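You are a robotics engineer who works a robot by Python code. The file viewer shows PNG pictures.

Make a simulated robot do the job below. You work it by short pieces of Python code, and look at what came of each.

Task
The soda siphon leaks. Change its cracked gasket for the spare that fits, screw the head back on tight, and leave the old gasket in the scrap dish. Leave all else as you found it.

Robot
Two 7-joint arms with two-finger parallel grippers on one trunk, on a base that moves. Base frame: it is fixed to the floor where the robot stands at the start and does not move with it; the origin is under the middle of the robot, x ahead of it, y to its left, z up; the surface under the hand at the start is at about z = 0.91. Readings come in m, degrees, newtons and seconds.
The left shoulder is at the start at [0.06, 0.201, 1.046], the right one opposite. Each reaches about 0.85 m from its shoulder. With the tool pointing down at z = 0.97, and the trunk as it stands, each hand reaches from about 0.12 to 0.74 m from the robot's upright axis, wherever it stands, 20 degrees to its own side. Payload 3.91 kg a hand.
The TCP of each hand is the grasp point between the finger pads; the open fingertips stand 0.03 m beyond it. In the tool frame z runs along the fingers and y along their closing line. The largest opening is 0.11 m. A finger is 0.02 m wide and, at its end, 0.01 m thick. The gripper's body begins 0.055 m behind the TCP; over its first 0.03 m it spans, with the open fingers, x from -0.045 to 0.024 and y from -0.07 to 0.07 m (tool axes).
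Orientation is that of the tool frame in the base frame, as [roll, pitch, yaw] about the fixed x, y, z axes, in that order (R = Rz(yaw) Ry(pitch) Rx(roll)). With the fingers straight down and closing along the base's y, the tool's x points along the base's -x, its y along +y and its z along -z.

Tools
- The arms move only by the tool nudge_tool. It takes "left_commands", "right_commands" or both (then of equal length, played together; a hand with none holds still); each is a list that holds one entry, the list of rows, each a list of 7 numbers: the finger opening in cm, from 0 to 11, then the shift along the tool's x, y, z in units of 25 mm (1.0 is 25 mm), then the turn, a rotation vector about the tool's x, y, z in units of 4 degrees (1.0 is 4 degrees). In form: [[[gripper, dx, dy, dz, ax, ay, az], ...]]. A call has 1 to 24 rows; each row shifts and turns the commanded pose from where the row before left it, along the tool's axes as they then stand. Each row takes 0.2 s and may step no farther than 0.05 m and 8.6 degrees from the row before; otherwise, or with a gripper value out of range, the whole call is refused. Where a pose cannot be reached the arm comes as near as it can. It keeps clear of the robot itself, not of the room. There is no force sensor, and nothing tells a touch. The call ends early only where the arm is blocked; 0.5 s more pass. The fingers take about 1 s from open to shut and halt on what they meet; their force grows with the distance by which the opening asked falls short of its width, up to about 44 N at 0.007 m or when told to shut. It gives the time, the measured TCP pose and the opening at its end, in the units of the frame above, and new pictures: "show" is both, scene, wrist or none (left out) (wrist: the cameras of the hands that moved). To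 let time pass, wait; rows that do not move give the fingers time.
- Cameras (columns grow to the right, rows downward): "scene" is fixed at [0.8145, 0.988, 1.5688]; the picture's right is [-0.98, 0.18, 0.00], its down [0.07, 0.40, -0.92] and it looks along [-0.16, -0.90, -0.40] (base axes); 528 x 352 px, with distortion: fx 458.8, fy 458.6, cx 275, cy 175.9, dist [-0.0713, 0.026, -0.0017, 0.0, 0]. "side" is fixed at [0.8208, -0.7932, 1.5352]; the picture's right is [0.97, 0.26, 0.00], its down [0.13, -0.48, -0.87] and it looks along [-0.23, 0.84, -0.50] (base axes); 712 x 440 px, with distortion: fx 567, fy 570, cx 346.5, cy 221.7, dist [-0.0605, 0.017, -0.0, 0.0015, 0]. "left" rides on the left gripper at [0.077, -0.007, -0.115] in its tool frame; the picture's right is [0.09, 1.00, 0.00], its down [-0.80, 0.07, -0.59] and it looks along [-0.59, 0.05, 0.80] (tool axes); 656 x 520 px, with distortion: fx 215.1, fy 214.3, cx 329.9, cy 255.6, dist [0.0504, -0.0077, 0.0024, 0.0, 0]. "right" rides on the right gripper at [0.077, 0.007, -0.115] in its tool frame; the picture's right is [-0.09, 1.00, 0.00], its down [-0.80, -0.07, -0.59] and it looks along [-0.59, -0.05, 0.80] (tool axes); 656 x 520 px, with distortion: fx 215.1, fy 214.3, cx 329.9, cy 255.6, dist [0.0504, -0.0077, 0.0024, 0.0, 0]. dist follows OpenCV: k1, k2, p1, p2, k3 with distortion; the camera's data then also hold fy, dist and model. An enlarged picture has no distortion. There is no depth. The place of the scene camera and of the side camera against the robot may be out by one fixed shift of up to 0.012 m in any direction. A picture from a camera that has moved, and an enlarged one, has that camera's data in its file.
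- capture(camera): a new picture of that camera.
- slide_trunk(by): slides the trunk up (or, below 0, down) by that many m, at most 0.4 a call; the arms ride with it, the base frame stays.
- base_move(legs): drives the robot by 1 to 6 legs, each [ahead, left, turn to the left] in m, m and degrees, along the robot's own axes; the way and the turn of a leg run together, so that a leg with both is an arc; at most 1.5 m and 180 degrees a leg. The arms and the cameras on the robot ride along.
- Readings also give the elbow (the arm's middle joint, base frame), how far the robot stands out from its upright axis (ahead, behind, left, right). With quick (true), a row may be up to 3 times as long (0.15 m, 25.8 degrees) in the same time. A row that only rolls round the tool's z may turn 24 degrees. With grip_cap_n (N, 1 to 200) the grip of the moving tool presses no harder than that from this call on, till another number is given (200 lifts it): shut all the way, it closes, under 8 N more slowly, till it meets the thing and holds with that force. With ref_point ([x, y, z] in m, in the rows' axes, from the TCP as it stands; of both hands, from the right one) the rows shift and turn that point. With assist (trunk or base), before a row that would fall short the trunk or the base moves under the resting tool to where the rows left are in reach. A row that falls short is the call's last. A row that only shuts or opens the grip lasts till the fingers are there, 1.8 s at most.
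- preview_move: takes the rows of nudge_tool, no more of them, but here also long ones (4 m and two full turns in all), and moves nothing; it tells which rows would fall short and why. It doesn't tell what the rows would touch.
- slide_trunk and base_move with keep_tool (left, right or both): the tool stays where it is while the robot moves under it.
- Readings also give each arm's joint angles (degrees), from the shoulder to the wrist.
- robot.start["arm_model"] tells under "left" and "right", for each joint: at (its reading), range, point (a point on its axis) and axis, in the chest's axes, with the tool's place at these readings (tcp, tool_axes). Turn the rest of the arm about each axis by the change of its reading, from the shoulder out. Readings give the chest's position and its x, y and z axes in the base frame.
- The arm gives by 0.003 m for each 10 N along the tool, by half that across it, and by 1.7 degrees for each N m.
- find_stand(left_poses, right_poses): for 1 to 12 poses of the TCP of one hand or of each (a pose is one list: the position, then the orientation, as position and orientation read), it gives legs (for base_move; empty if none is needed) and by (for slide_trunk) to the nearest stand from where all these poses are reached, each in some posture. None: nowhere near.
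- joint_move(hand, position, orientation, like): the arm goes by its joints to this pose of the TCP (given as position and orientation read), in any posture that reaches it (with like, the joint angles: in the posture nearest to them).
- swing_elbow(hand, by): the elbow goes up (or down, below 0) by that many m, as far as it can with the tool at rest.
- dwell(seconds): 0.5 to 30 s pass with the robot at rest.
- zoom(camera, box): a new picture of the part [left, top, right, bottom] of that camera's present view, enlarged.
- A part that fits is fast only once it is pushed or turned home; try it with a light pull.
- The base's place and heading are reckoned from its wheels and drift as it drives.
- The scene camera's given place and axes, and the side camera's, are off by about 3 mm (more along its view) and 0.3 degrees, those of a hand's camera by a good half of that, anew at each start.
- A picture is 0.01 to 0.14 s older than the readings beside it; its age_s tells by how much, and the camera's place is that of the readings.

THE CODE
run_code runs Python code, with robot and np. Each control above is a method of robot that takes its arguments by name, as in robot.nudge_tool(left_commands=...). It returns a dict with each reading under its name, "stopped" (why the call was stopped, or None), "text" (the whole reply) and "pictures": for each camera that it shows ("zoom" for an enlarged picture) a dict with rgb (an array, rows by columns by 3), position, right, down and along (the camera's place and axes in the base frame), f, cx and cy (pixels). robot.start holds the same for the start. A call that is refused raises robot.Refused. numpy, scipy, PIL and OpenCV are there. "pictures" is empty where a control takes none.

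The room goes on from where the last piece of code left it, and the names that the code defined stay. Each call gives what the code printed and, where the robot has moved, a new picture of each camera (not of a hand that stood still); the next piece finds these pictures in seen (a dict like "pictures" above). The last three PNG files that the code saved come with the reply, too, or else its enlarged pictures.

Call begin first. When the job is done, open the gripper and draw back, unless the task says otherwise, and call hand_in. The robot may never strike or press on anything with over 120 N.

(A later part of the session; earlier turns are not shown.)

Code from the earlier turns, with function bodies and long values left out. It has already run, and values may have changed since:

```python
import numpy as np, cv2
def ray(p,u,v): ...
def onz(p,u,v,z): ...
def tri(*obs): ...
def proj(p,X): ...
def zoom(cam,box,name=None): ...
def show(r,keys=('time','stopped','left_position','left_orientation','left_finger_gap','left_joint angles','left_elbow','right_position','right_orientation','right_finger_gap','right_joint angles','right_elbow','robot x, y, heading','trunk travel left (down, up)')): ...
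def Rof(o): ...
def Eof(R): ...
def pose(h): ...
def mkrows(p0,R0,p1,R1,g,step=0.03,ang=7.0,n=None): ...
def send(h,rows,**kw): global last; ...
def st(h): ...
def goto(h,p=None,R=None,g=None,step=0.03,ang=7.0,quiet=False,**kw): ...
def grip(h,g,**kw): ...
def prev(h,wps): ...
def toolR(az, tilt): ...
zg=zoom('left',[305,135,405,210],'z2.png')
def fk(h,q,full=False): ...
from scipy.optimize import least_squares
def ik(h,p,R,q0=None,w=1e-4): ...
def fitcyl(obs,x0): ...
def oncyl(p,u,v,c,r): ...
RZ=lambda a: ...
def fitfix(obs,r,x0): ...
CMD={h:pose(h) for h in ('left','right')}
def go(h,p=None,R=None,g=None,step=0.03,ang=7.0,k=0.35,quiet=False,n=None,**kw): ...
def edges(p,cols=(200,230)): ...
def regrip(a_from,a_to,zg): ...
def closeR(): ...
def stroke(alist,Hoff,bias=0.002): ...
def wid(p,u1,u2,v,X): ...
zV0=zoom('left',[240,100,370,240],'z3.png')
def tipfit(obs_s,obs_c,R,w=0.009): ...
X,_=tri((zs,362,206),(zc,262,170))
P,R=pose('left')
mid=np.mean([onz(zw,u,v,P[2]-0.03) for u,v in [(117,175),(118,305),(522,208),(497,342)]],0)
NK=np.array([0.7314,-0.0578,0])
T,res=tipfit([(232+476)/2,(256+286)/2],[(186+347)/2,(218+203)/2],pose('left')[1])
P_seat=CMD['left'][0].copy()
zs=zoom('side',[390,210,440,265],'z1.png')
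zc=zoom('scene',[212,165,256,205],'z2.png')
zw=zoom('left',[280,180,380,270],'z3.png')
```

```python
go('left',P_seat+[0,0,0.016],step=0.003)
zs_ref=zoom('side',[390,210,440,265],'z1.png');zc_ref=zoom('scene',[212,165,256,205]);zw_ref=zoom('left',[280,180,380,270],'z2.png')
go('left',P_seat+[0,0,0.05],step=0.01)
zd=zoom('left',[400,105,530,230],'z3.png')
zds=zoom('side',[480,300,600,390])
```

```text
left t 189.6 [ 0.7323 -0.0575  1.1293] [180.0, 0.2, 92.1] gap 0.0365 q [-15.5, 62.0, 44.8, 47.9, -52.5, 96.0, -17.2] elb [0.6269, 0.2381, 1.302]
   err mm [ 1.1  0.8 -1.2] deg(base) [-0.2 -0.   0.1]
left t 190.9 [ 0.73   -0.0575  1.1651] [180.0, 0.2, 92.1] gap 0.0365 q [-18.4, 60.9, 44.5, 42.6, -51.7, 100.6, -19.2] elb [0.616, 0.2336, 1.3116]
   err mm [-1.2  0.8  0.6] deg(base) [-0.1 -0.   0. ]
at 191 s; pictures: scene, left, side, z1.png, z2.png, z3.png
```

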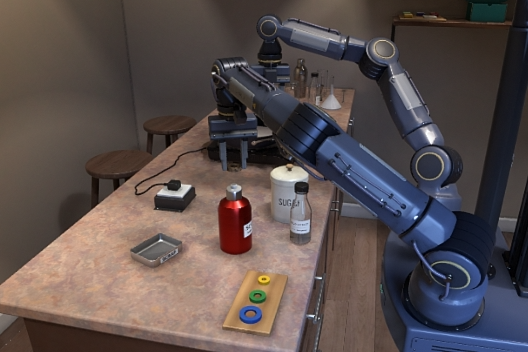

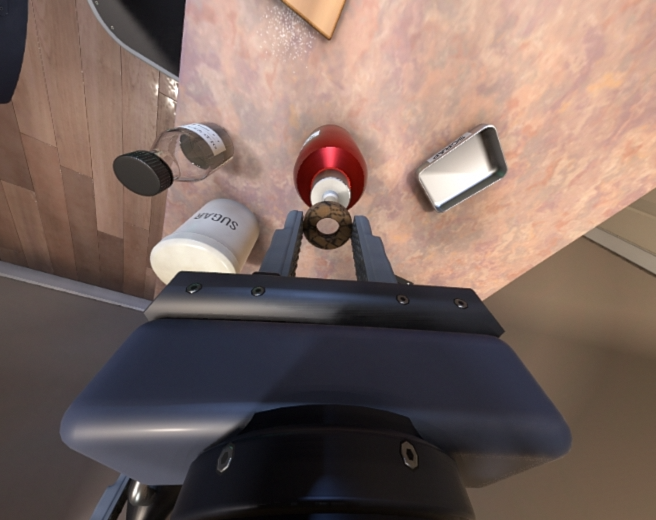

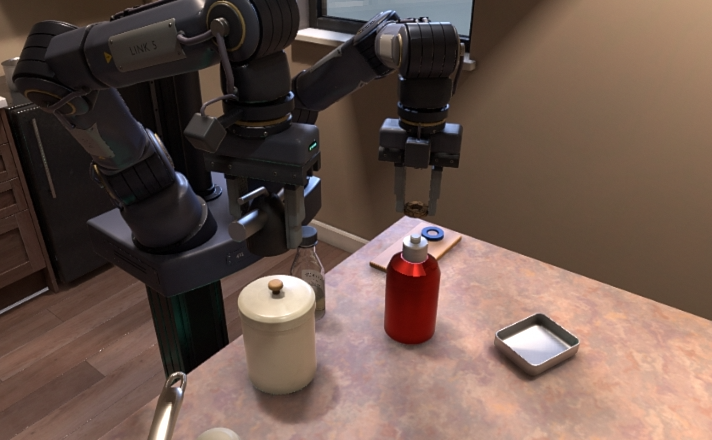

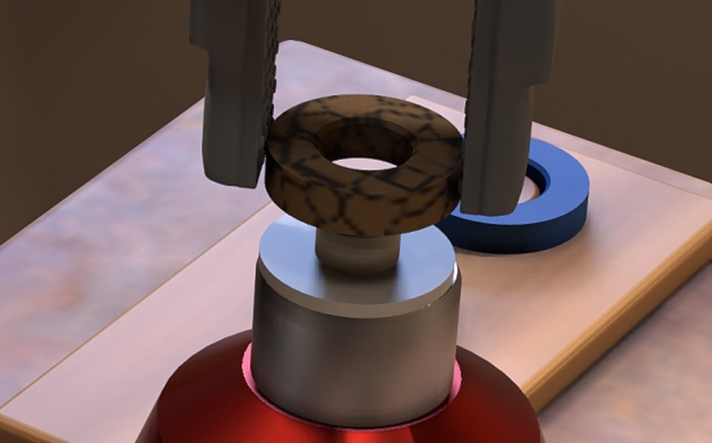

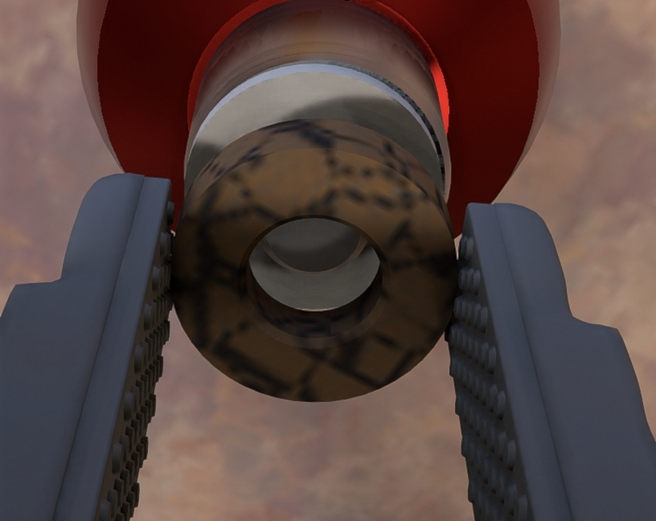

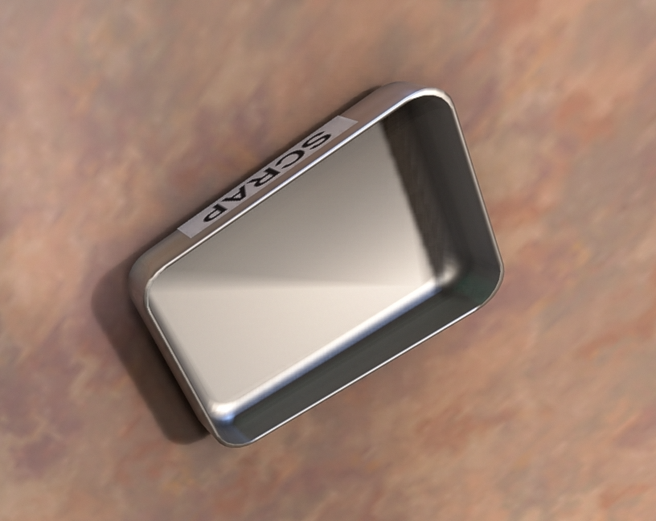

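```python
sd=seen['side']
cs=[(148,285),(443,91),(499,290),(228,444)]
for c,s in zip(cs,[(496,333),(541,314),(578,343),(535,366)]): print(tri((zd,*c),(sd,*s)))
C=np.array([onz(zd,*c,0.934) for c in cs]);print(C,C.mean(0),[np.linalg.norm(C[i]-C[i-1]) for i in range(4)])
DISH=C.mean(0)
for az in (-23,-35,-50):
  for t in (20,25,30,35):
    R=toolR(az,t);p=np.r_[DISH[:2],0.93]-0.027*R[:,2]
    q,e=ik('left',p,R,q0=[-18,74,-6,41,-30,44,30],w=1e-3);pts=fk('left',q,True)[2];print(az,t,p,np.round(q),round(e,4),pts[3],pts[5])
```

```text
(array([ 0.8697, -0.0634,  0.9321]), [0.0003670770785700577, 0.00036707707857005166])
(array([0.9425, 0.0079, 0.9302]), [0.0010679778624159192, 0.0010679778624159938])
(array([ 0.9985, -0.0498,  0.9296]), [0.001746696525553957, 0.001746696525553927])
(array([ 0.9287, -0.1216,  0.9293]), [0.001625357150124374, 0.0016253571501247924])
[[ 0.8684 -0.063   0.934 ]
 [ 0.9413  0.0083  0.934 ]
 [ 0.9971 -0.0487  0.934 ]
 [ 0.924  -0.1198  0.934 ]] [ 0.9327 -0.0558  0.934 ] [np.float64(0.07947498243297686), np.float64(0.1019285411748915), np.float64(0.07982006047284392), np.float64(0.10196040740877513)]
-23 20 [ 0.9242 -0.0522  0.9554] [-16.  79.  -2.  31. -26.  58.  24.] 0.0 [0.6399 0.1847 1.2196] [ 0.8597 -0.0248  1.148 ]
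-23 25 [ 0.9222 -0.0513  0.9545] [-17.  75.  -4.  41. -28.  48.  28.] 0.0 [0.6345 0.1909 1.2436] [ 0.8425 -0.0175  1.1403]
-23 30 [ 0.9203 -0.0505  0.9534] [-19.  72.  -8.  49. -31.  39.  34.] 0.0 [0.6266 0.1915 1.2607] [ 0.826  -0.0104  1.1309]
-23 35 [ 0.9185 -0.0497  0.9521] [-22.  70. -13.  56. -33.  30.  39.] 0.0 [0.6154 0.1857 1.2733] [ 0.8103 -0.0038  1.1201]
-35 20 [ 0.9252 -0.0505  0.9554] [-14.  77.   2.  32. -26.  57.  10.] 0.0 [0.6481 0.1987 1.2218] [ 0.8677 -0.0102  1.148 ]
-35 25 [ 0.9234 -0.0492  0.9545] [-14.  73.   1.  43. -28.  46.  14.] 0.0 [0.6464 0.2104 1.2442] [0.8524 0.0005 1.1403]
-35 30 [ 0.9217 -0.048   0.9534] [-14.  70.  -0.  51. -31.  36.  18.] 0.0 [0.643  0.2175 1.2601] [0.8377 0.0108 1.1309]
-35 35 [ 0.92   -0.0469  0.9521] [-15.  68.  -3.  57. -34.  27.  23.] 0.0 [0.6374 0.219  1.2725] [0.8237 0.0206 1.1201]
-50 20 [ 0.9268 -0.0487  0.9554] [-11.  78.   7.  31. -25.  58.  -8.] 0.0 [0.658  0.212  1.2149] [0.8817 0.005  1.148 ]
-50 25 [ 0.9254 -0.047   0.9545] [ -9.  73.   9.  41. -27.  48.  -6.] 0.0 [0.6611 0.2313 1.2346] [0.8697 0.0194 1.1403]
-50 30 [ 0.924  -0.0454  0.9534] [ -7.  70.  10.  49. -30.  38.  -3.] 0.0 [0.6633 0.2475 1.2469] [0.8582 0.0331 1.1309]
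-50 35 [ 0.9228 -0.0439  0.9521] [ -5.  68.  11.  56. -33.  29.  -1.] 0.0 [0.6652 0.2609 1.2547] [0.8472 0.0462 1.12  ]
at 191 s; pictures: none, as the robot has not moved
```

```python
RD=toolR(-45.6,22);DC=np.array([0.934,-0.056,0.928]);PD=DC-0.027*RD[:,2];print(PD)
prev('left',[([0.81,-0.03,1.16],RD),(PD+[-0.02,0.015,0.11],RD),(PD,RD)])
go('left',[0.81,-0.03,1.16],RD,step=0.02,ang=6)
go('left',PD+[-0.02,0.015,0.11],RD,step=0.02)
go('left',PD+[0,0,0.035],RD,step=0.015)
zoom('side',[470,260,610,390],'z1.png');zoom('scene',[110,190,260,280],'z2.png')
```

```text
[ 0.9269 -0.0488  0.953 ]
every row is in reach
left t 192.9 [ 0.8112 -0.0294  1.16  ] [179.9, 22.1, 134.1] gap 0.0365 q [-6.3, 50.1, 40.6, 60.7, -53.3, 71.5, 20.9] elb [0.6267, 0.312, 1.3415]
   err mm [1.2 0.6 0. ] deg(base) [-0.  -0.1 -0.3]
left t 194.8 [ 0.9062 -0.0335  1.0642] [179.9, 21.8, 134.4] gap 0.0365 q [-3.7, 66.3, 38.3, 42.7, -56.3, 67.3, 9.0] elb [0.6669, 0.2764, 1.2626]
   err mm [-0.7  0.3  1.2] deg(base) [0.2 0.1 0. ]
left t 196.6 [ 0.9274 -0.0481  0.9889] [179.9, 21.9, 134.5] gap 0.0365 q [-4.1, 75.8, 35.9, 35.2, -56.6, 62.3, 5.8] elb [0.6745, 0.251, 1.2127]
   err mm [0.5 0.7 0.9] deg(base) [0.1 0.  0.1]
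at 197 s; pictures: scene, left, side, z1.png, z2.png
```

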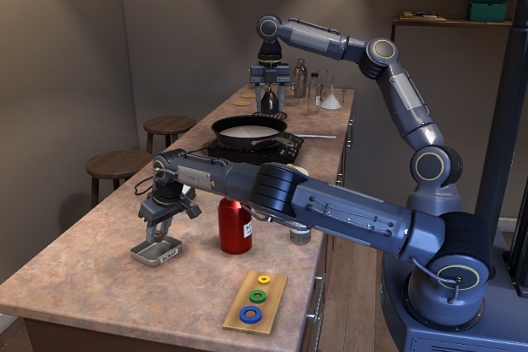

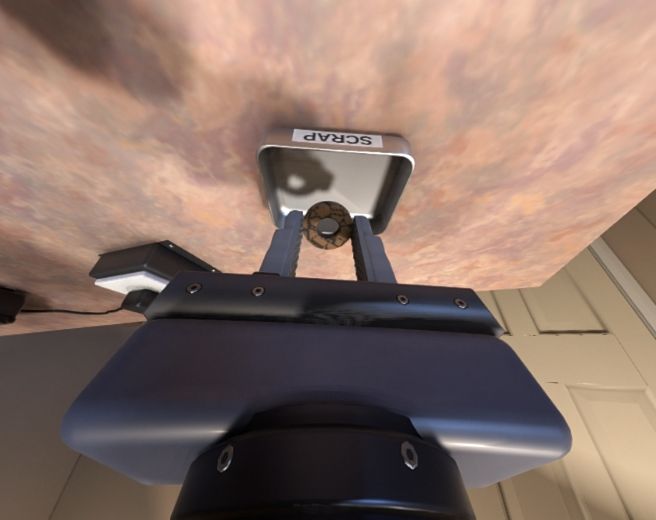

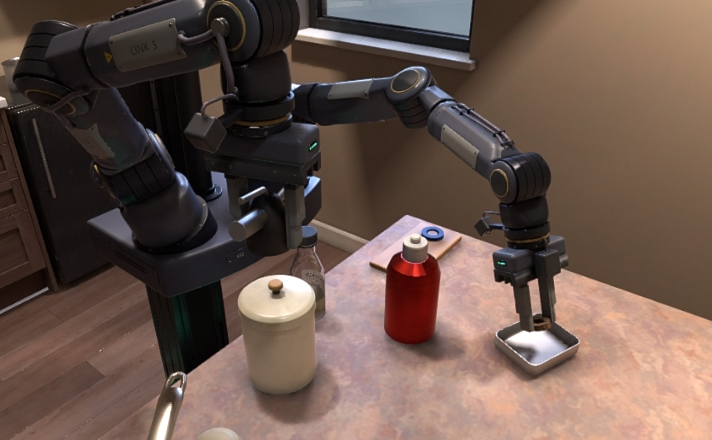

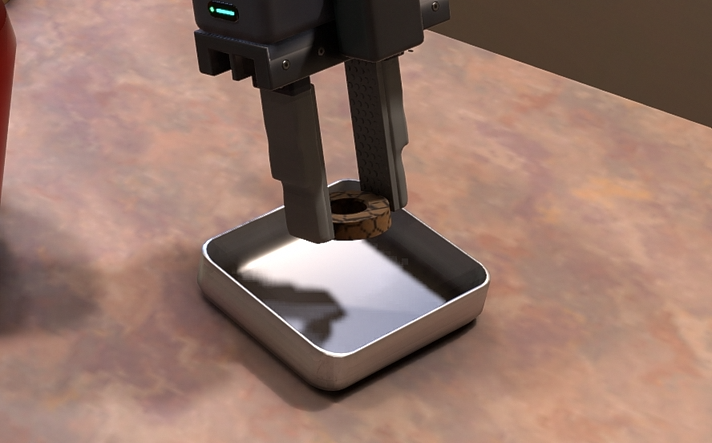

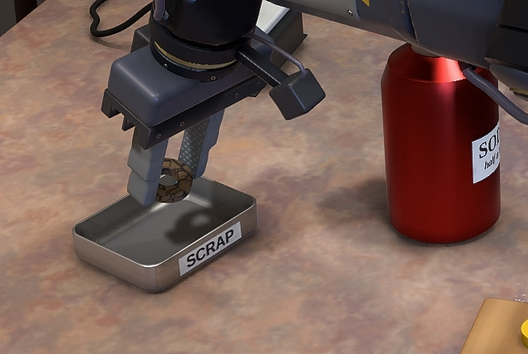

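```python
PD2=PD+0.003*RD[:,1]+[0,0,-0.002]
go('left',PD2,RD,step=0.008)
zoom('side',[470,260,610,390],'z1.png')
grip('left',4.8)
go('left',PD2+[-0.005,0.005,0.06],RD,step=0.015)
zoom('side',[470,260,610,390],'z2.png')
```

```text
left t 197.9 [ 0.9276 -0.0472  0.9506] [179.9, 21.9, 134.5] gap 0.0365 q [-1.9, 78.9, 37.3, 36.4, -59.9, 59.0, 6.8] elb [0.6767, 0.2513, 1.191]
   err mm [-1.5 -0.5 -0.4] deg(base) [0.1 0.  0.1]
left t 198.6 [ 0.9279 -0.0469  0.9505] [-179.8, 22.1, 134.6] gap 0.0475 q [-1.7, 78.8, 37.5, 36.6, -59.7, 58.7, 6.7] elb [0.6789, 0.2528, 1.1919]
left t 200.1 [ 0.923  -0.0407  1.0102] [-179.8, 22.1, 134.6] gap 0.0475 q [-2.8, 72.7, 37.8, 38.4, -57.4, 63.5, 6.8] elb [0.6727, 0.2628, 1.2257]
   err mm [-1.1  1.  -0.8] deg(base) [-0.2  0.1  0.1]
at 200 s; pictures: scene, left, side, z1.png, z2.png
```

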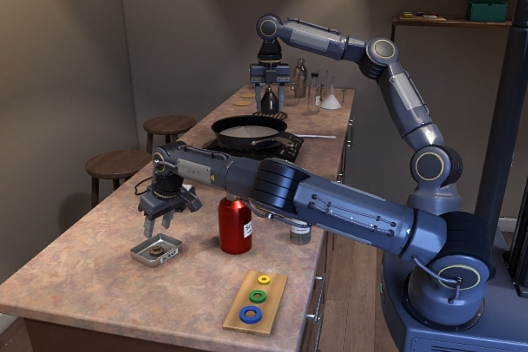

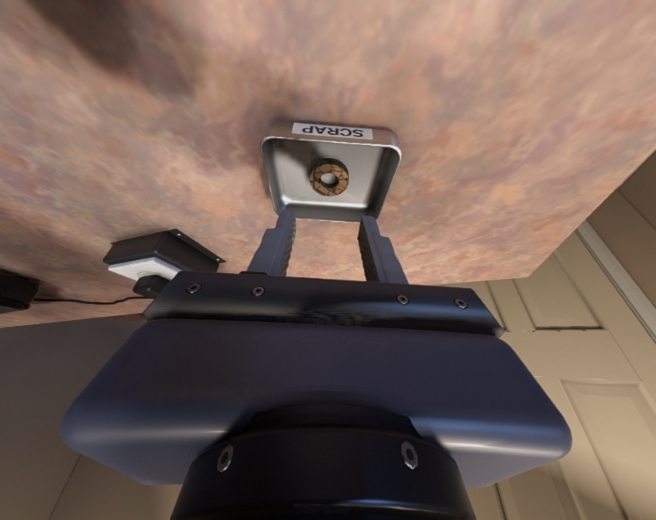

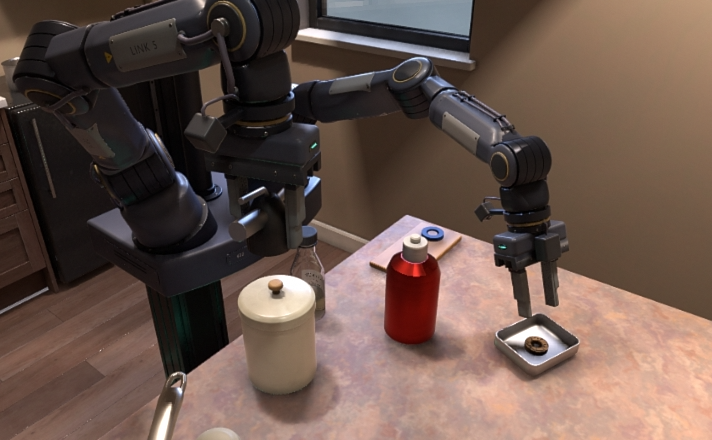

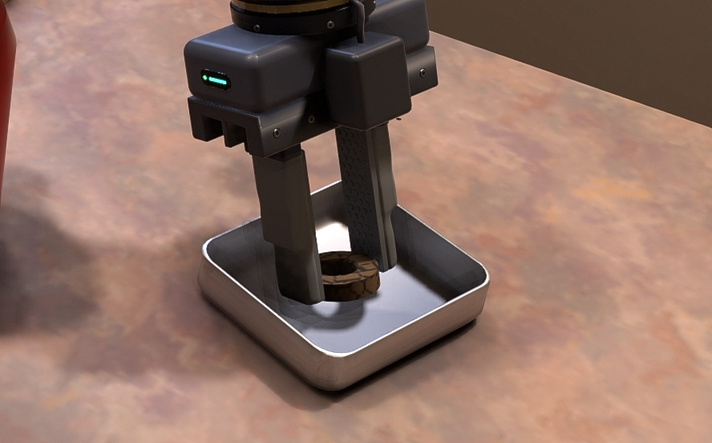

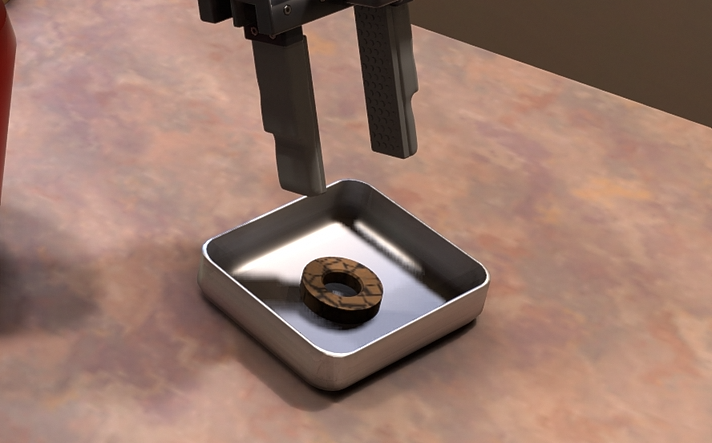

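```python
G,_=tri((zV0,285,302),(zg,316,277));print(G,_,onz(zV0,285,302,0.927),onz(zg,316,277,0.927))
go('left',[0.89,0.0,1.1],RD,step=0.025,quiet=True)
go('left',[0.79,0.13,1.1],toolR(-80,5),step=0.025)
GP=np.array([0.707,0.177,0])
go('left',GP+[0,0,1.0],toolR(-112.3,0),step=0.025,g=5.2)
zw=zoom('left',[280,150,380,250],'z1.png');zoom('side',[500,320,570,370],'z2.png');zc=zoom('scene',[225,255,295,325],'z3.png')
```

```text
[0.7063 0.1764 0.9361] [0.002875631603999105, 0.0028756316039990027] [0.7087 0.1817 0.927 ] [0.7066 0.1748 0.927 ]
left t 203.8 [0.7904 0.1327 1.0993] [179.9, 5.0, 99.8] gap 0.0475 q [17.5, 43.1, 49.8, 79.2, -48.1, 79.8, -20.0] elb [0.6316, 0.4208, 1.3358]
   err mm [ 0.4  2.7 -0.7] deg(base) [ 0.  -0.1 -0.2]
left t 205.6 [0.7069 0.1757 1.0006] [179.8, 0.2, 67.5] gap 0.0523 q [27.1, 42.6, 51.8, 105.8, -57.3, 67.5, -37.5] elb [0.6301, 0.4578, 1.3231]
   err mm [-0.1 -1.3  0.6] deg(base) [-0.3 -0.1 -0.2]
at 206 s; pictures: scene, left, side, z1.png, z2.png, z3.png
```

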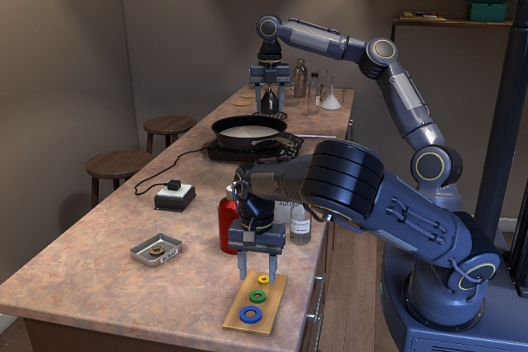

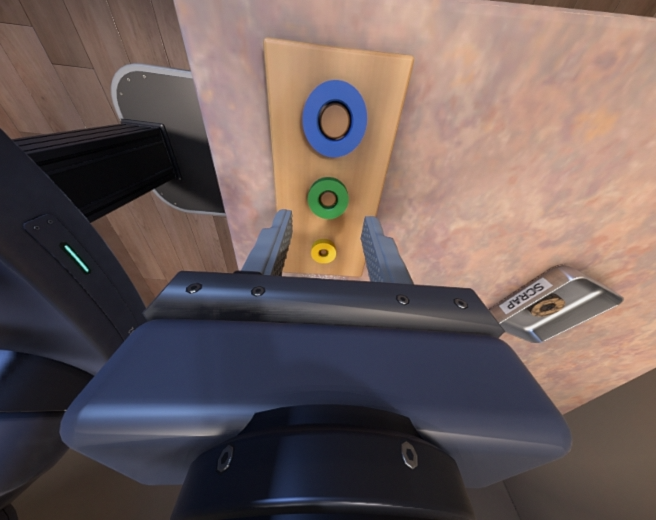

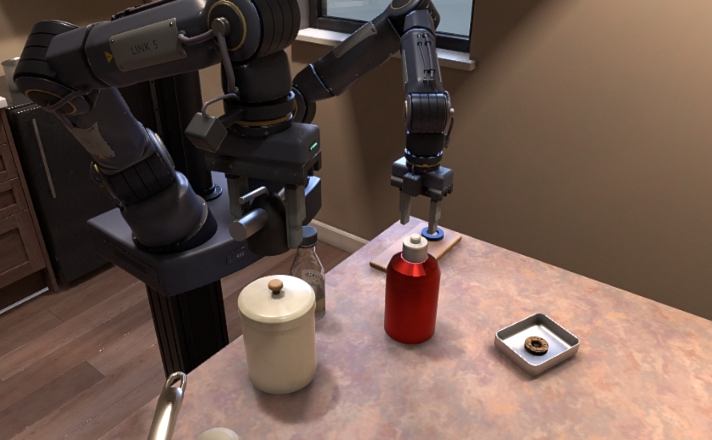

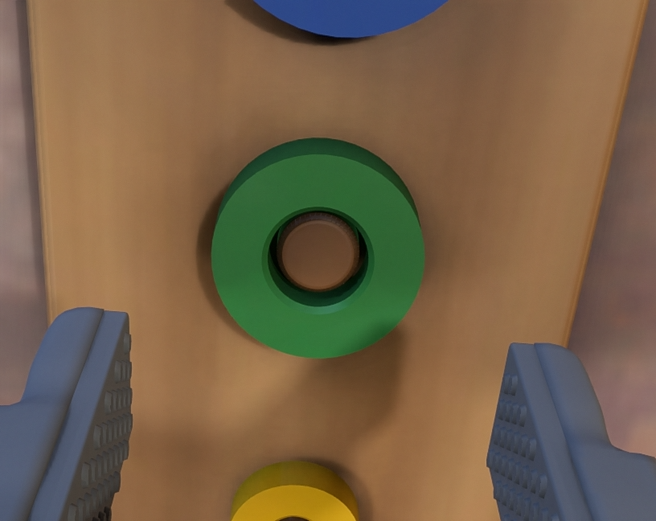

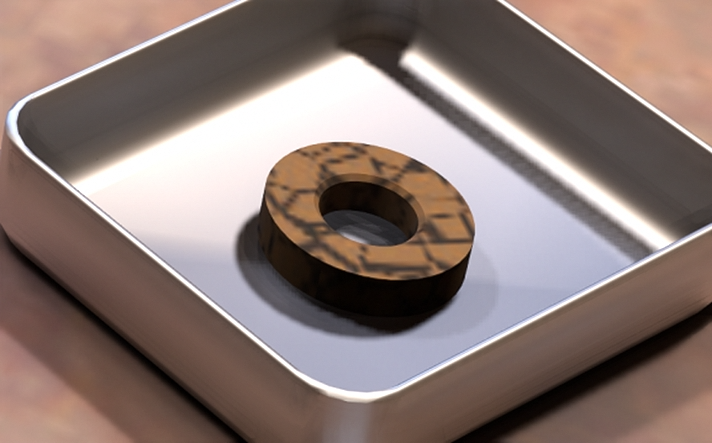

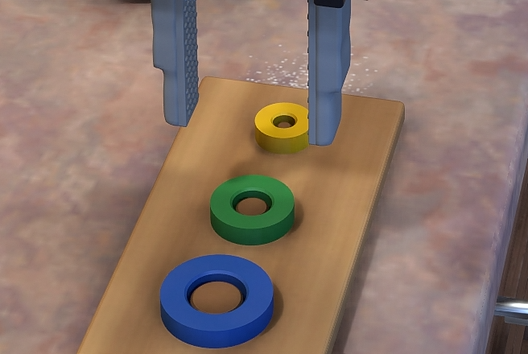

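```python
for z in (0.92,0.925,0.93,0.935):
    print(z,np.linalg.norm(onz(zw,212,258,z)-onz(zw,424,258,z)),onz(zw,318,260,z))
print(tri((zw,318,260),(zV0,285,302)),tri((zw,318,260),(zg,316,277)))
zgw=zw
Gc=onz(zw,318,260,0.929)+toolR(-112.3,0)@np.array([0,0.0015,0])
go('left',np.r_[Gc[:2],0.968],toolR(-112.3,0),step=0.01,g=4.8)
zw=zoom('left',[280,180,380,270],'z1.png');zc=zoom('scene',[235,270,281,312],'z3.png')
```

```text
0.92 0.03840999965639259 [0.7042 0.1761 0.92  ]
0.925 0.03742664073021772 [0.7049 0.178  0.925 ]
0.93 0.03644328180404275 [0.7055 0.18   0.93  ]
0.935 0.03545992287786789 [0.7062 0.1819 0.935 ]
(array([0.7072, 0.1803, 0.9317]), [0.0014597533052875414, 0.0014597533052877478]) (array([0.706 , 0.1762, 0.9243]), [0.0019296059681420223, 0.0019296059681420076])
left t 206.9 [0.7072 0.179  0.9675] [179.9, 0.2, 67.5] gap 0.0496 q [26.9, 45.8, 48.3, 107.0, -61.1, 63.7, -35.7] elb [0.6384, 0.4569, 1.3126]
   err mm [ 0.4 -0.  -0.5] deg(base) [-0.2 -0.  -0.2]
at 207 s; pictures: scene, left, side, z1.png, z3.png
```

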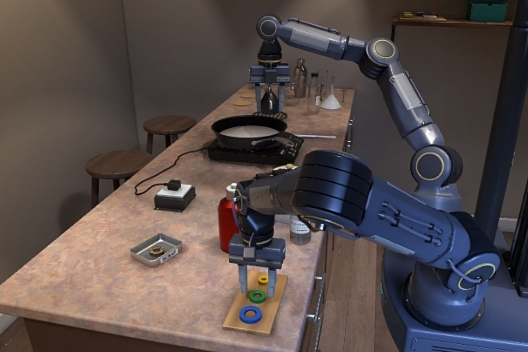

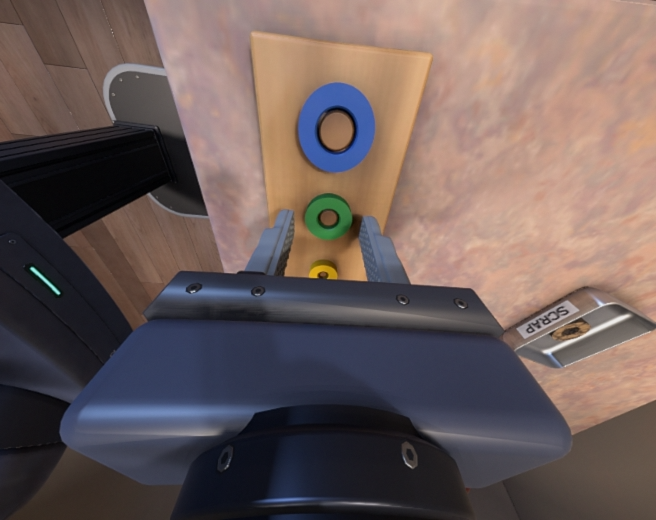

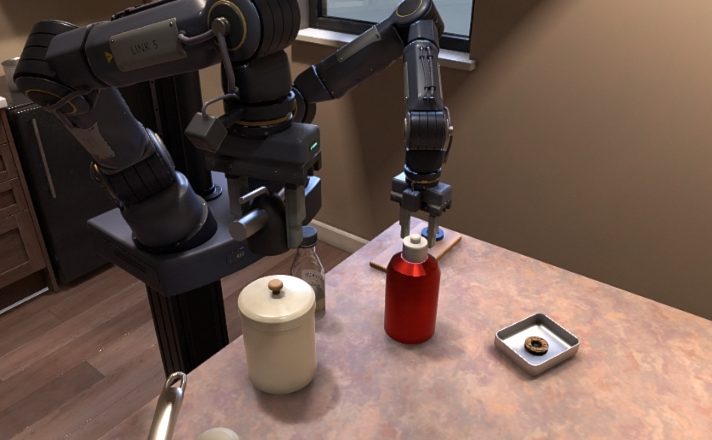

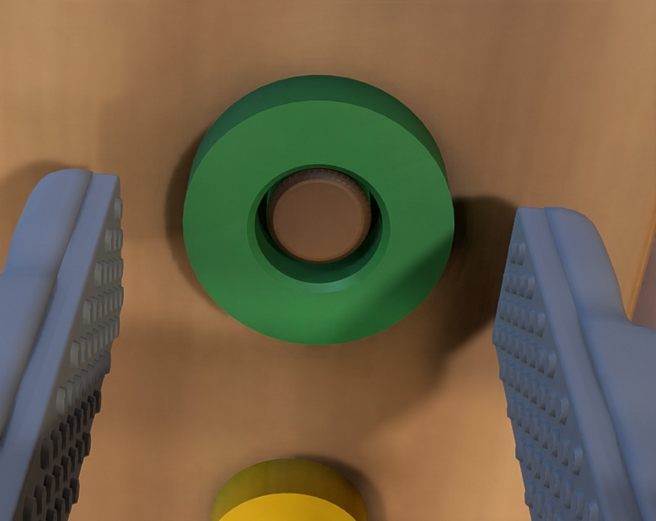

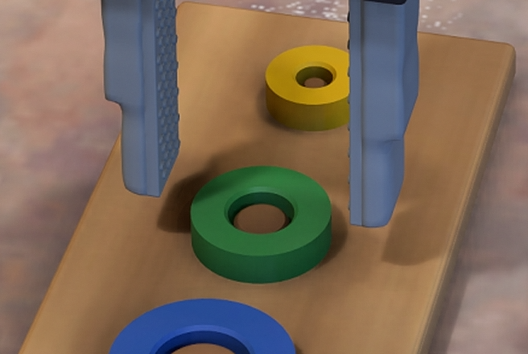

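```python
def ring_tool(p,P,R,l,r,b,rad=0.01835):
    th=np.linspace(0,2*np.pi,720)
    def f(x):
        pts=P+(R@(x[:,None]+rad*np.stack([np.cos(th),np.sin(th),0*th]))).T
        uv=proj(p,pts);return [uv[:,0].min()-l,uv[:,0].max()-r,uv[:,1].max()-b]
    return least_squares(f,np.array([0,0,0.03]),x_scale=0.001,diff_step=None).x
P,R=pose('left')
print('zoom cam in tool',R.T@(zw['position']-P))
g_now=ring_tool(zw,P,R,183,454,345);g_ref=ring_tool(zw,P,R,171,460,402)
print(g_now,g_ref,'move',g_now-g_ref, 'old at 1.128',ring_tool(zw,P,R,174,442,351))
```

```text
zoom cam in tool [ 0.0766 -0.0064 -0.1154]
[-0.001  -0.0006  0.0371] [-0.0016 -0.0008  0.0236] move [0.0007 0.0002 0.0135] old at 1.128 [-0.0028 -0.0019  0.0382]
at 207 s; pictures: none, as the robot has not moved
```

```python
d=g_now-g_ref;d[2]=0.013
go('left',CMD['left'][0]+R@d,toolR(-112.3,0),step=0.005,g=4.4)
zw=zoom('left',[280,180,380,270],'z1.png')
grip('left',0,grip_cap_n=12)
go('left',CMD['left'][0]+[0,0,0.015],step=0.004)
zw=zoom('left',[280,180,380,270],'z2.png');zc=zoom('scene',[235,265,281,312],'z3.png')
```

```text
left t 210.0 [0.707  0.1796 0.9549] [179.9, 0.1, 67.5] gap 0.0493 q [26.4, 47.1, 46.8, 107.2, -62.7, 62.4, -34.8] elb [0.6458, 0.4492, 1.3048]
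   err mm [-0.4  0.1  0.1] deg(base) [-0.1 -0.1 -0.2]
left t 211.2 [0.7072 0.1782 0.9554] [-180.0, 0.0, 67.5] gap 0.0367 q [26.3, 47.1, 46.8, 107.1, -62.6, 62.6, -34.9] elb [0.6458, 0.4492, 1.3048]
left t 213.1 [0.7076 0.1792 0.9697] [-180.0, 0.1, 67.5] gap 0.0367 q [26.9, 45.9, 48.9, 106.6, -61.1, 64.7, -35.8] elb [0.6414, 0.453, 1.3079]
   err mm [ 0.3 -0.3 -0.2] deg(base) [-0.   0.1 -0.1]
at 213 s; pictures: scene, left, side, z1.png, z2.png, z3.png
```

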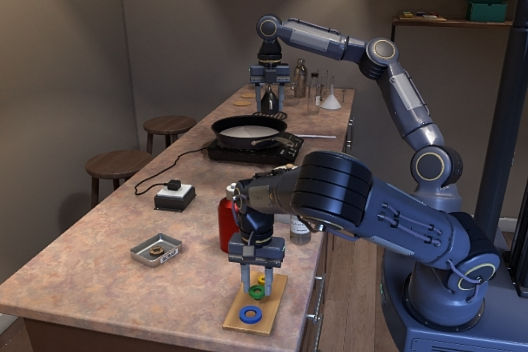

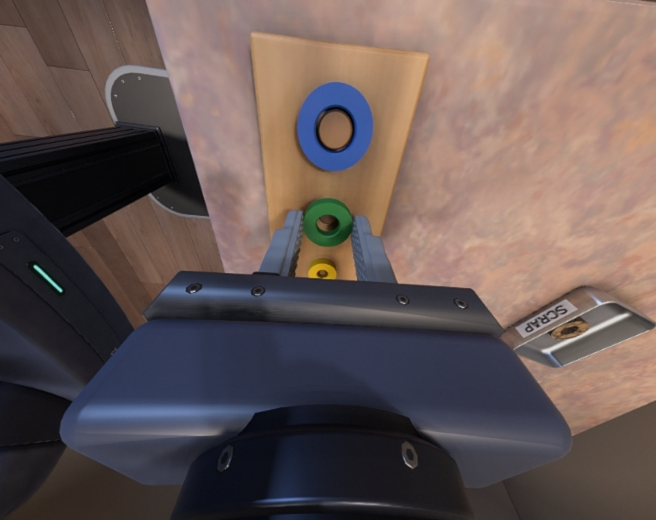

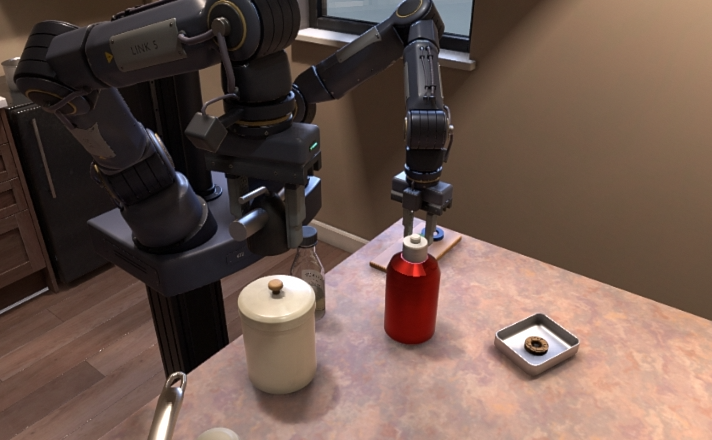

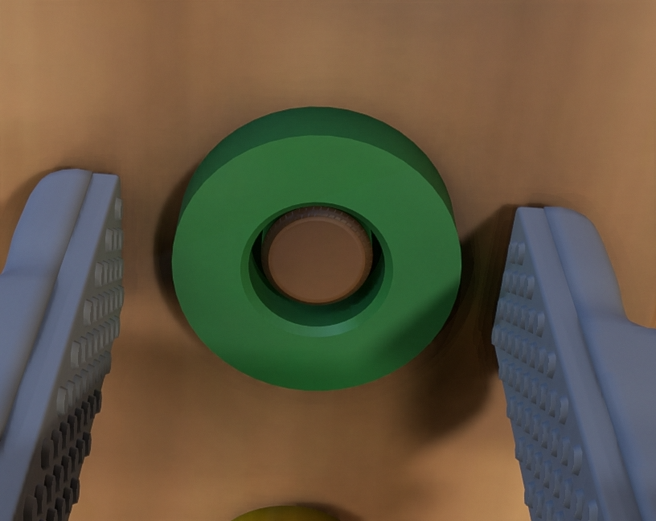

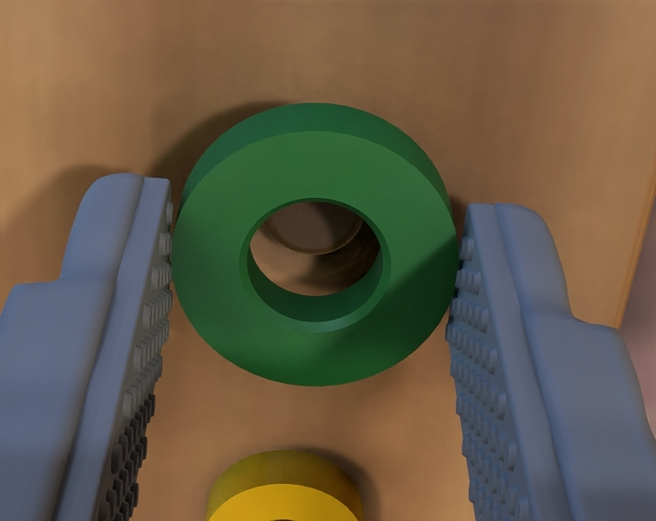

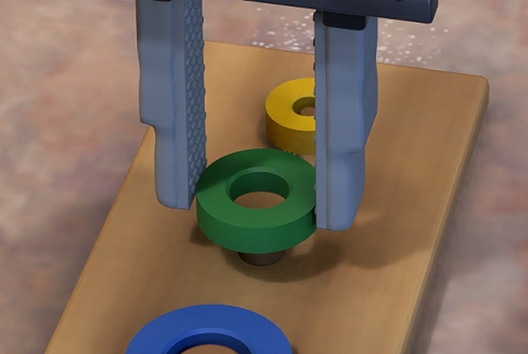

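```python
P,R=pose('left')
g_new=ring_tool(zw,P,R,171,459,386);off=g_new-g_ref;print(off)
RN=toolR(-88,0)
go('left',[0.71,0.16,1.16],toolR(-100,0),step=0.03,quiet=True)
PS=P_seat-RN@off;print(P_seat,PS)
go('left',PS+[0,0,0.045],RN,step=0.025)
go('left',PS+[0,0,0.016],RN,step=0.008)
zs=zoom('side',[390,210,440,265],'z1.png');zc=zoom('scene',[212,165,256,205],'z2.png');zw=zoom('left',[280,180,380,270],'z3.png')
```

```text
[ 0.0022 -0.      0.003 ]
[ 0.7312 -0.0583  1.1145] [ 0.7313 -0.0605  1.1176]
left t 217.5 [ 0.7336 -0.0624  1.1628] [179.9, -0.3, 92.0] gap 0.0367 q [-19.3, 62.4, 44.6, 40.0, -52.8, 101.6, -20.0] elb [0.6139, 0.2235, 1.3054]
   err mm [ 2.3 -1.9  0.2] deg(base) [ 0.3 -0.1 -0. ]
left t 219.3 [ 0.7314 -0.0622  1.1348] [-180.0, 0.2, 92.0] gap 0.0367 q [-16.4, 62.3, 44.3, 46.3, -52.2, 96.6, -17.9] elb [0.6226, 0.2355, 1.3037]
   err mm [ 0.1 -1.7  1.2] deg(base) [-0.2 -0.  -0. ]
at 219 s; pictures: scene, left, side, z1.png, z2.png, z3.png
```

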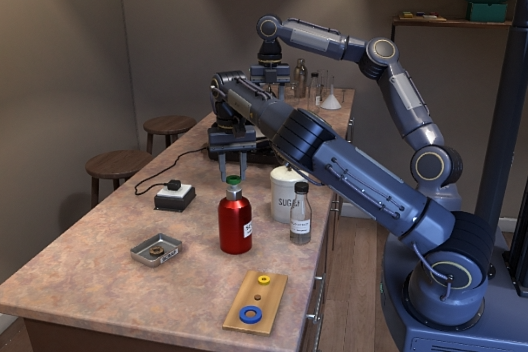

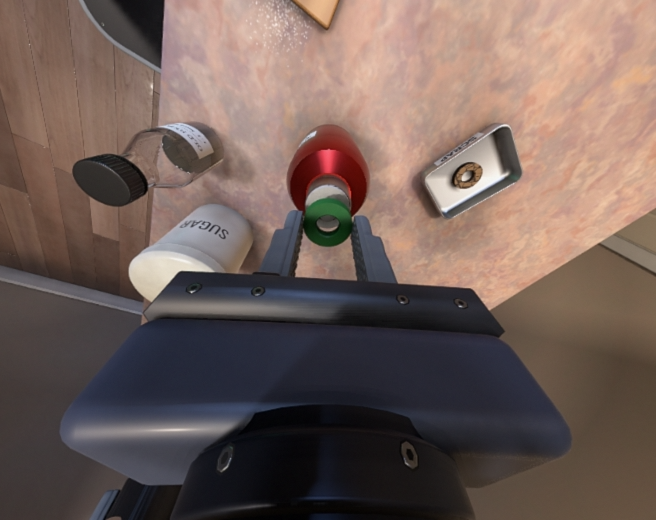

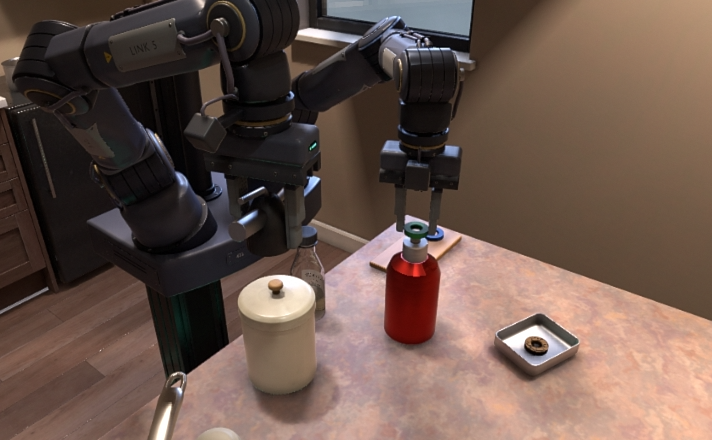

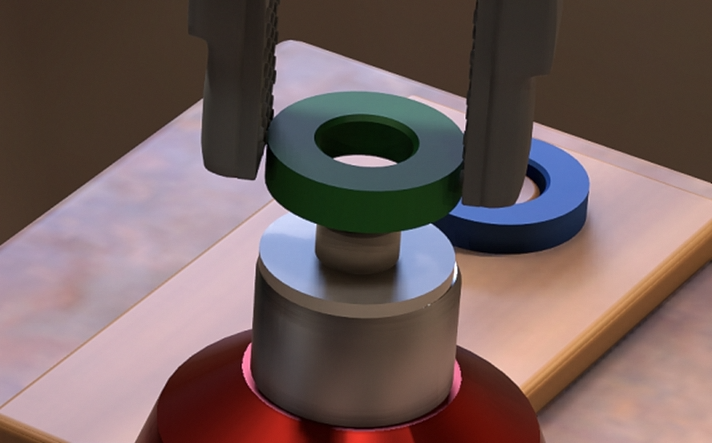

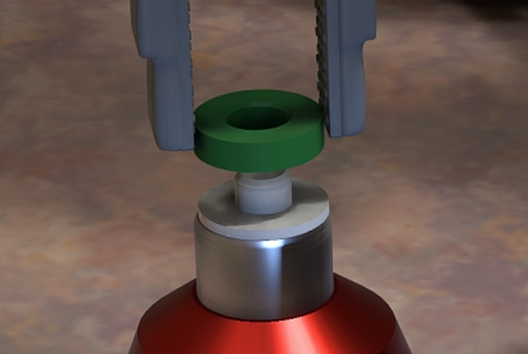

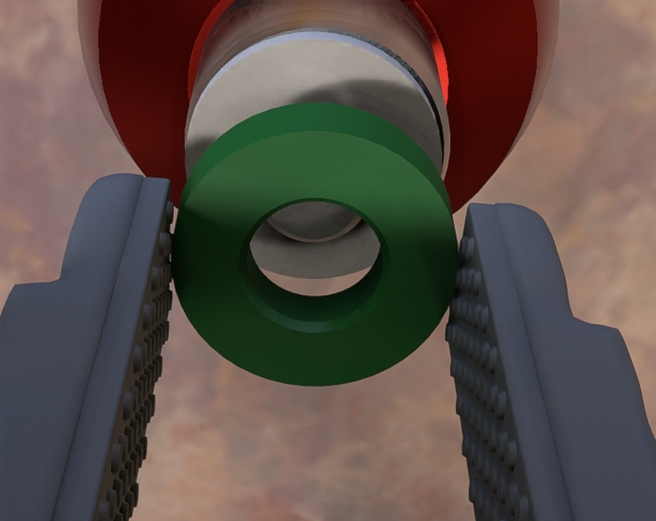

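```python
Xs,_=tri((zs,362,207.5),(zc,261.5,174.5));Xg,_2=tri((zs,366,140.5),(zc,258.5,116));print(Xs,Xg,Xg-Xs,_,_2)
d=Xs-Xg
go('left',CMD['left'][0]+[d[0],d[1],-0.005],RN,step=0.002,k=0)
zs=zoom('side',[390,210,440,265],'z1.png');zc=zoom('scene',[212,165,256,205],'z2.png');zw=zoom('left',[280,180,380,270],'z3.png')
```

```text
[ 0.7297 -0.0547  1.0856] [ 0.7298 -0.0581  1.1023] [ 0.0001 -0.0033  0.0166] [2.888833495000306e-05, 2.8888334950064187e-05] [0.0001487044896723045, 0.00014870448967227275]
left t 220.4 [ 0.732  -0.0577  1.1278] [-180.0, 0.2, 92.0] gap 0.0367 q [-15.6, 62.0, 44.3, 48.2, -52.1, 95.6, -17.4] elb [0.6275, 0.2389, 1.3035]
   err mm [ 0.7  0.1 -1.2] deg(base) [-0.2 -0.  -0. ]
at 220 s; pictures: scene, left, side, z1.png, z2.png, z3.png
```

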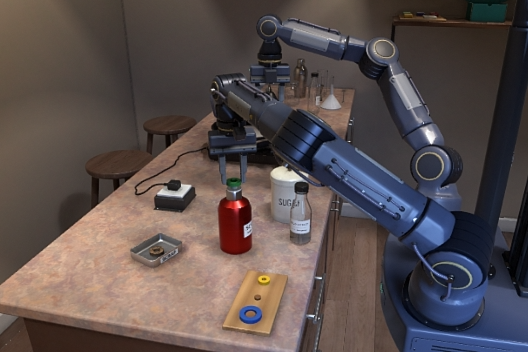

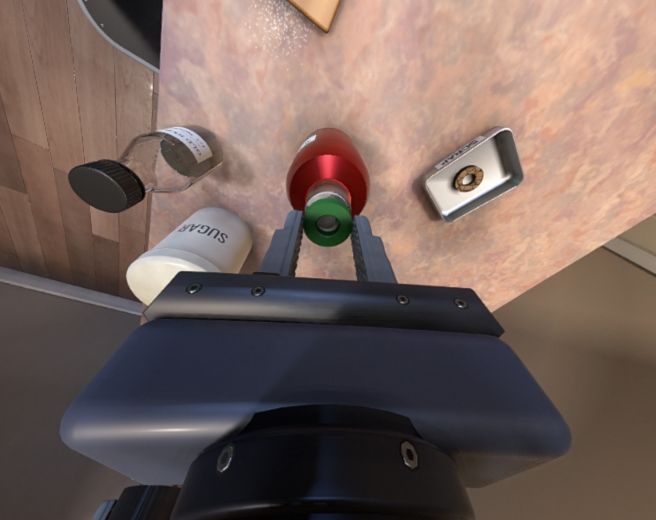

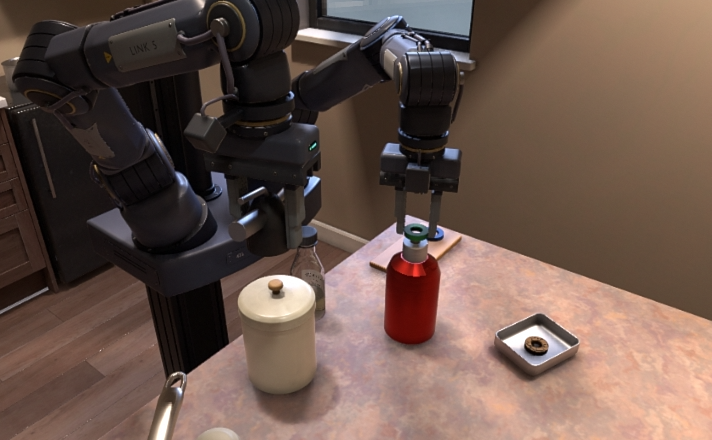

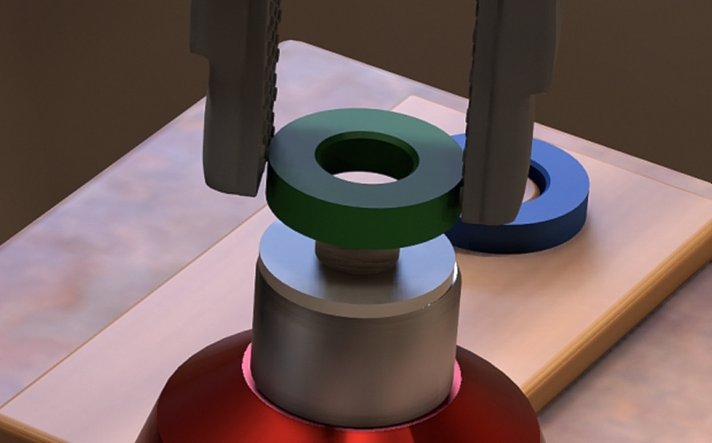

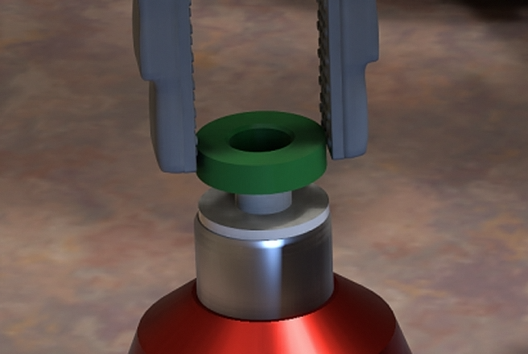

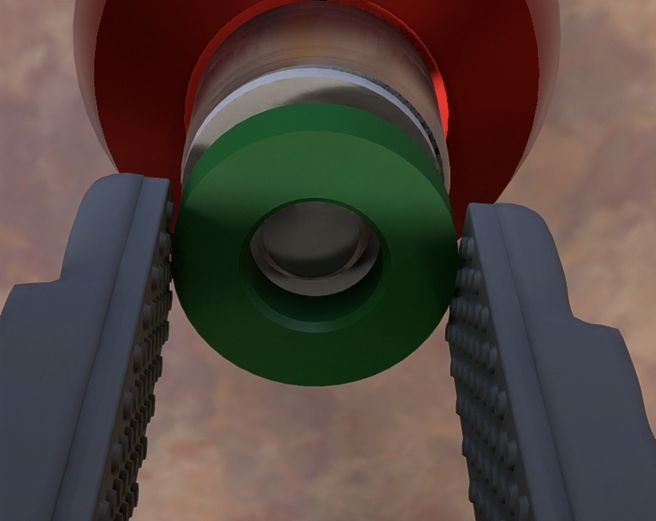

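```python
Xg,_2=tri((zs,366,157.5),(zc,261,138));print(Xg-Xs,_2)
d=Xs-Xg
go('left',CMD['left'][0]+[d[0],d[1],-0.003],RN,step=0.002,k=0)
go('left',CMD['left'][0]+[0,0,d[2]+0.003],RN,step=0.0015,k=0)
zs=zoom('side',[390,210,440,265],'z1.png');zc=zoom('scene',[212,165,256,205],'z2.png');zw=zoom('left',[280,180,380,270],'z3.png')
```

```text
[-0.0001 -0.0003  0.0112] [0.0001755463568390805, 0.00017554635683899846]
left t 221.1 [ 0.7331 -0.0574  1.1255] [-180.0, 0.2, 92.0] gap 0.0367 q [-14.9, 62.3, 45.8, 48.6, -53.4, 95.8, -16.9] elb [0.6286, 0.2377, 1.3014]
   err mm [ 1.8  0.1 -0.5] deg(base) [-0.2 -0.  -0. ]
left t 222.6 [ 0.7326 -0.0567  1.1182] [-180.0, 0.2, 92.0] gap 0.0367 q [-14.5, 62.5, 45.6, 49.6, -53.4, 94.8, -16.5] elb [0.6284, 0.2402, 1.299]
   err mm [1.3 0.8 0.4] deg(base) [-0.2 -0.  -0. ]
at 223 s; pictures: scene, left, side, z1.png, z2.png, z3.png
```

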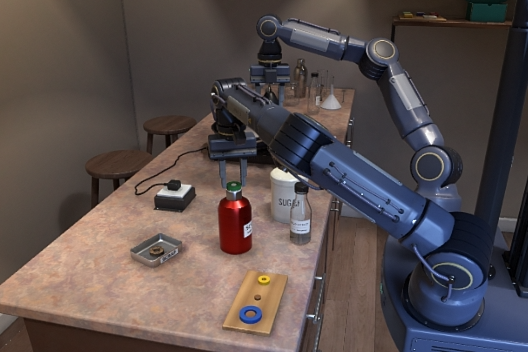

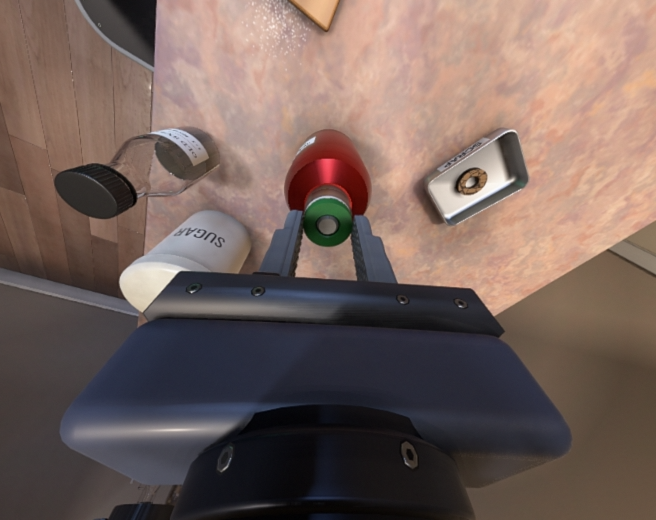

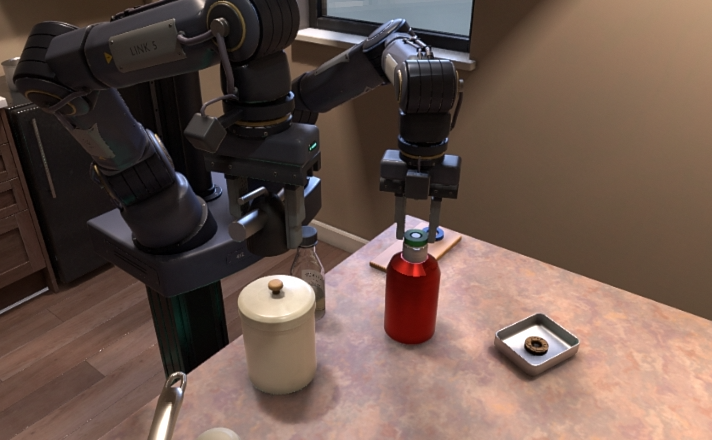

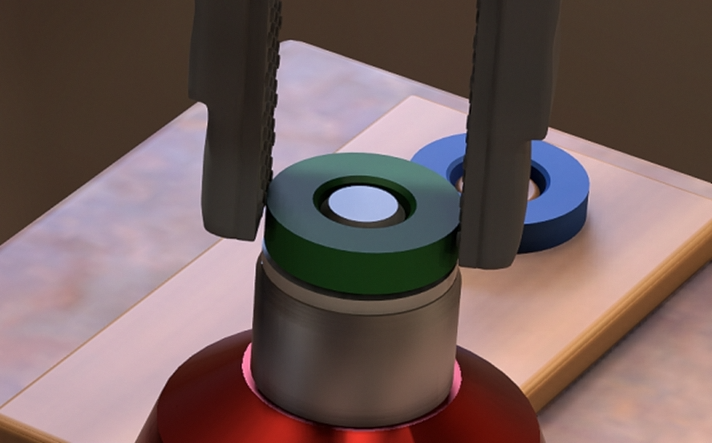

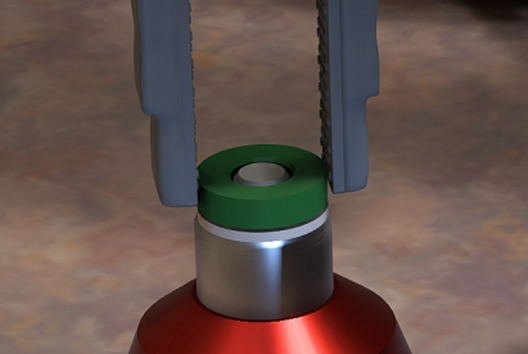

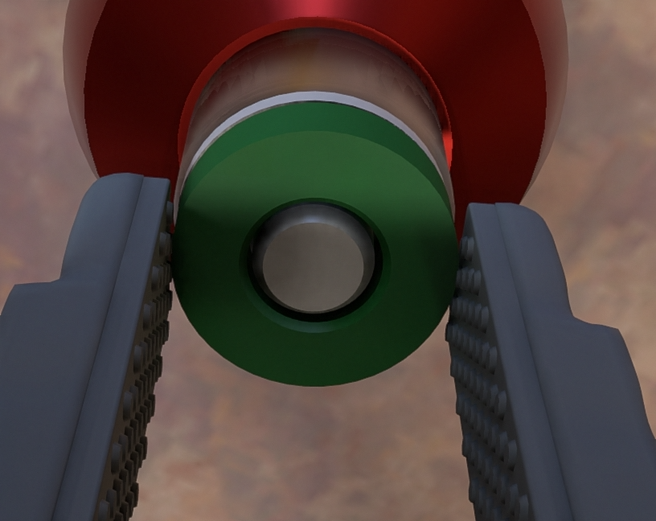

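```python
go('left',CMD['left'][0]+[-0.0003,-0.0008,-0.003],RN,step=0.001,k=0)
zs=zoom('side',[390,210,440,265],'z1.png')
grip('left',5.0)
go('left',CMD['left'][0]+[0,0,0.05],RN,step=0.01,k=0.5)
zs=zoom('side',[390,210,440,265],'z2.png');zc=zoom('scene',[212,165,256,205],'z3.png')
```

```text
left t 223.6 [ 0.7316 -0.0586  1.1181] [179.9, 0.2, 92.0] gap 0.0367 q [-14.4, 62.5, 45.5, 50.1, -53.4, 94.4, -16.3] elb [0.6284, 0.2402, 1.299]
   err mm [ 0.6 -0.3  3.3] deg(base) [-0.2 -0.1  0. ]
left t 224.4 [ 0.7319 -0.0573  1.1143] [179.9, 0.1, 92.0] gap 0.0496 q [-14.4, 62.6, 45.4, 50.2, -53.4, 94.3, -16.2] elb [0.6294, 0.2394, 1.2969]
left t 226.0 [ 0.7308 -0.0577  1.1648] [179.9, 0.1, 92.0] gap 0.0496 q [-18.4, 61.1, 44.9, 42.2, -52.3, 101.0, -19.3] elb [0.616, 0.2284, 1.3114]
   err mm [-0.2  0.6 -0. ] deg(base) [-0.1 -0.1  0. ]
at 226 s; pictures: scene, left, side, z1.png, z2.png, z3.png
```

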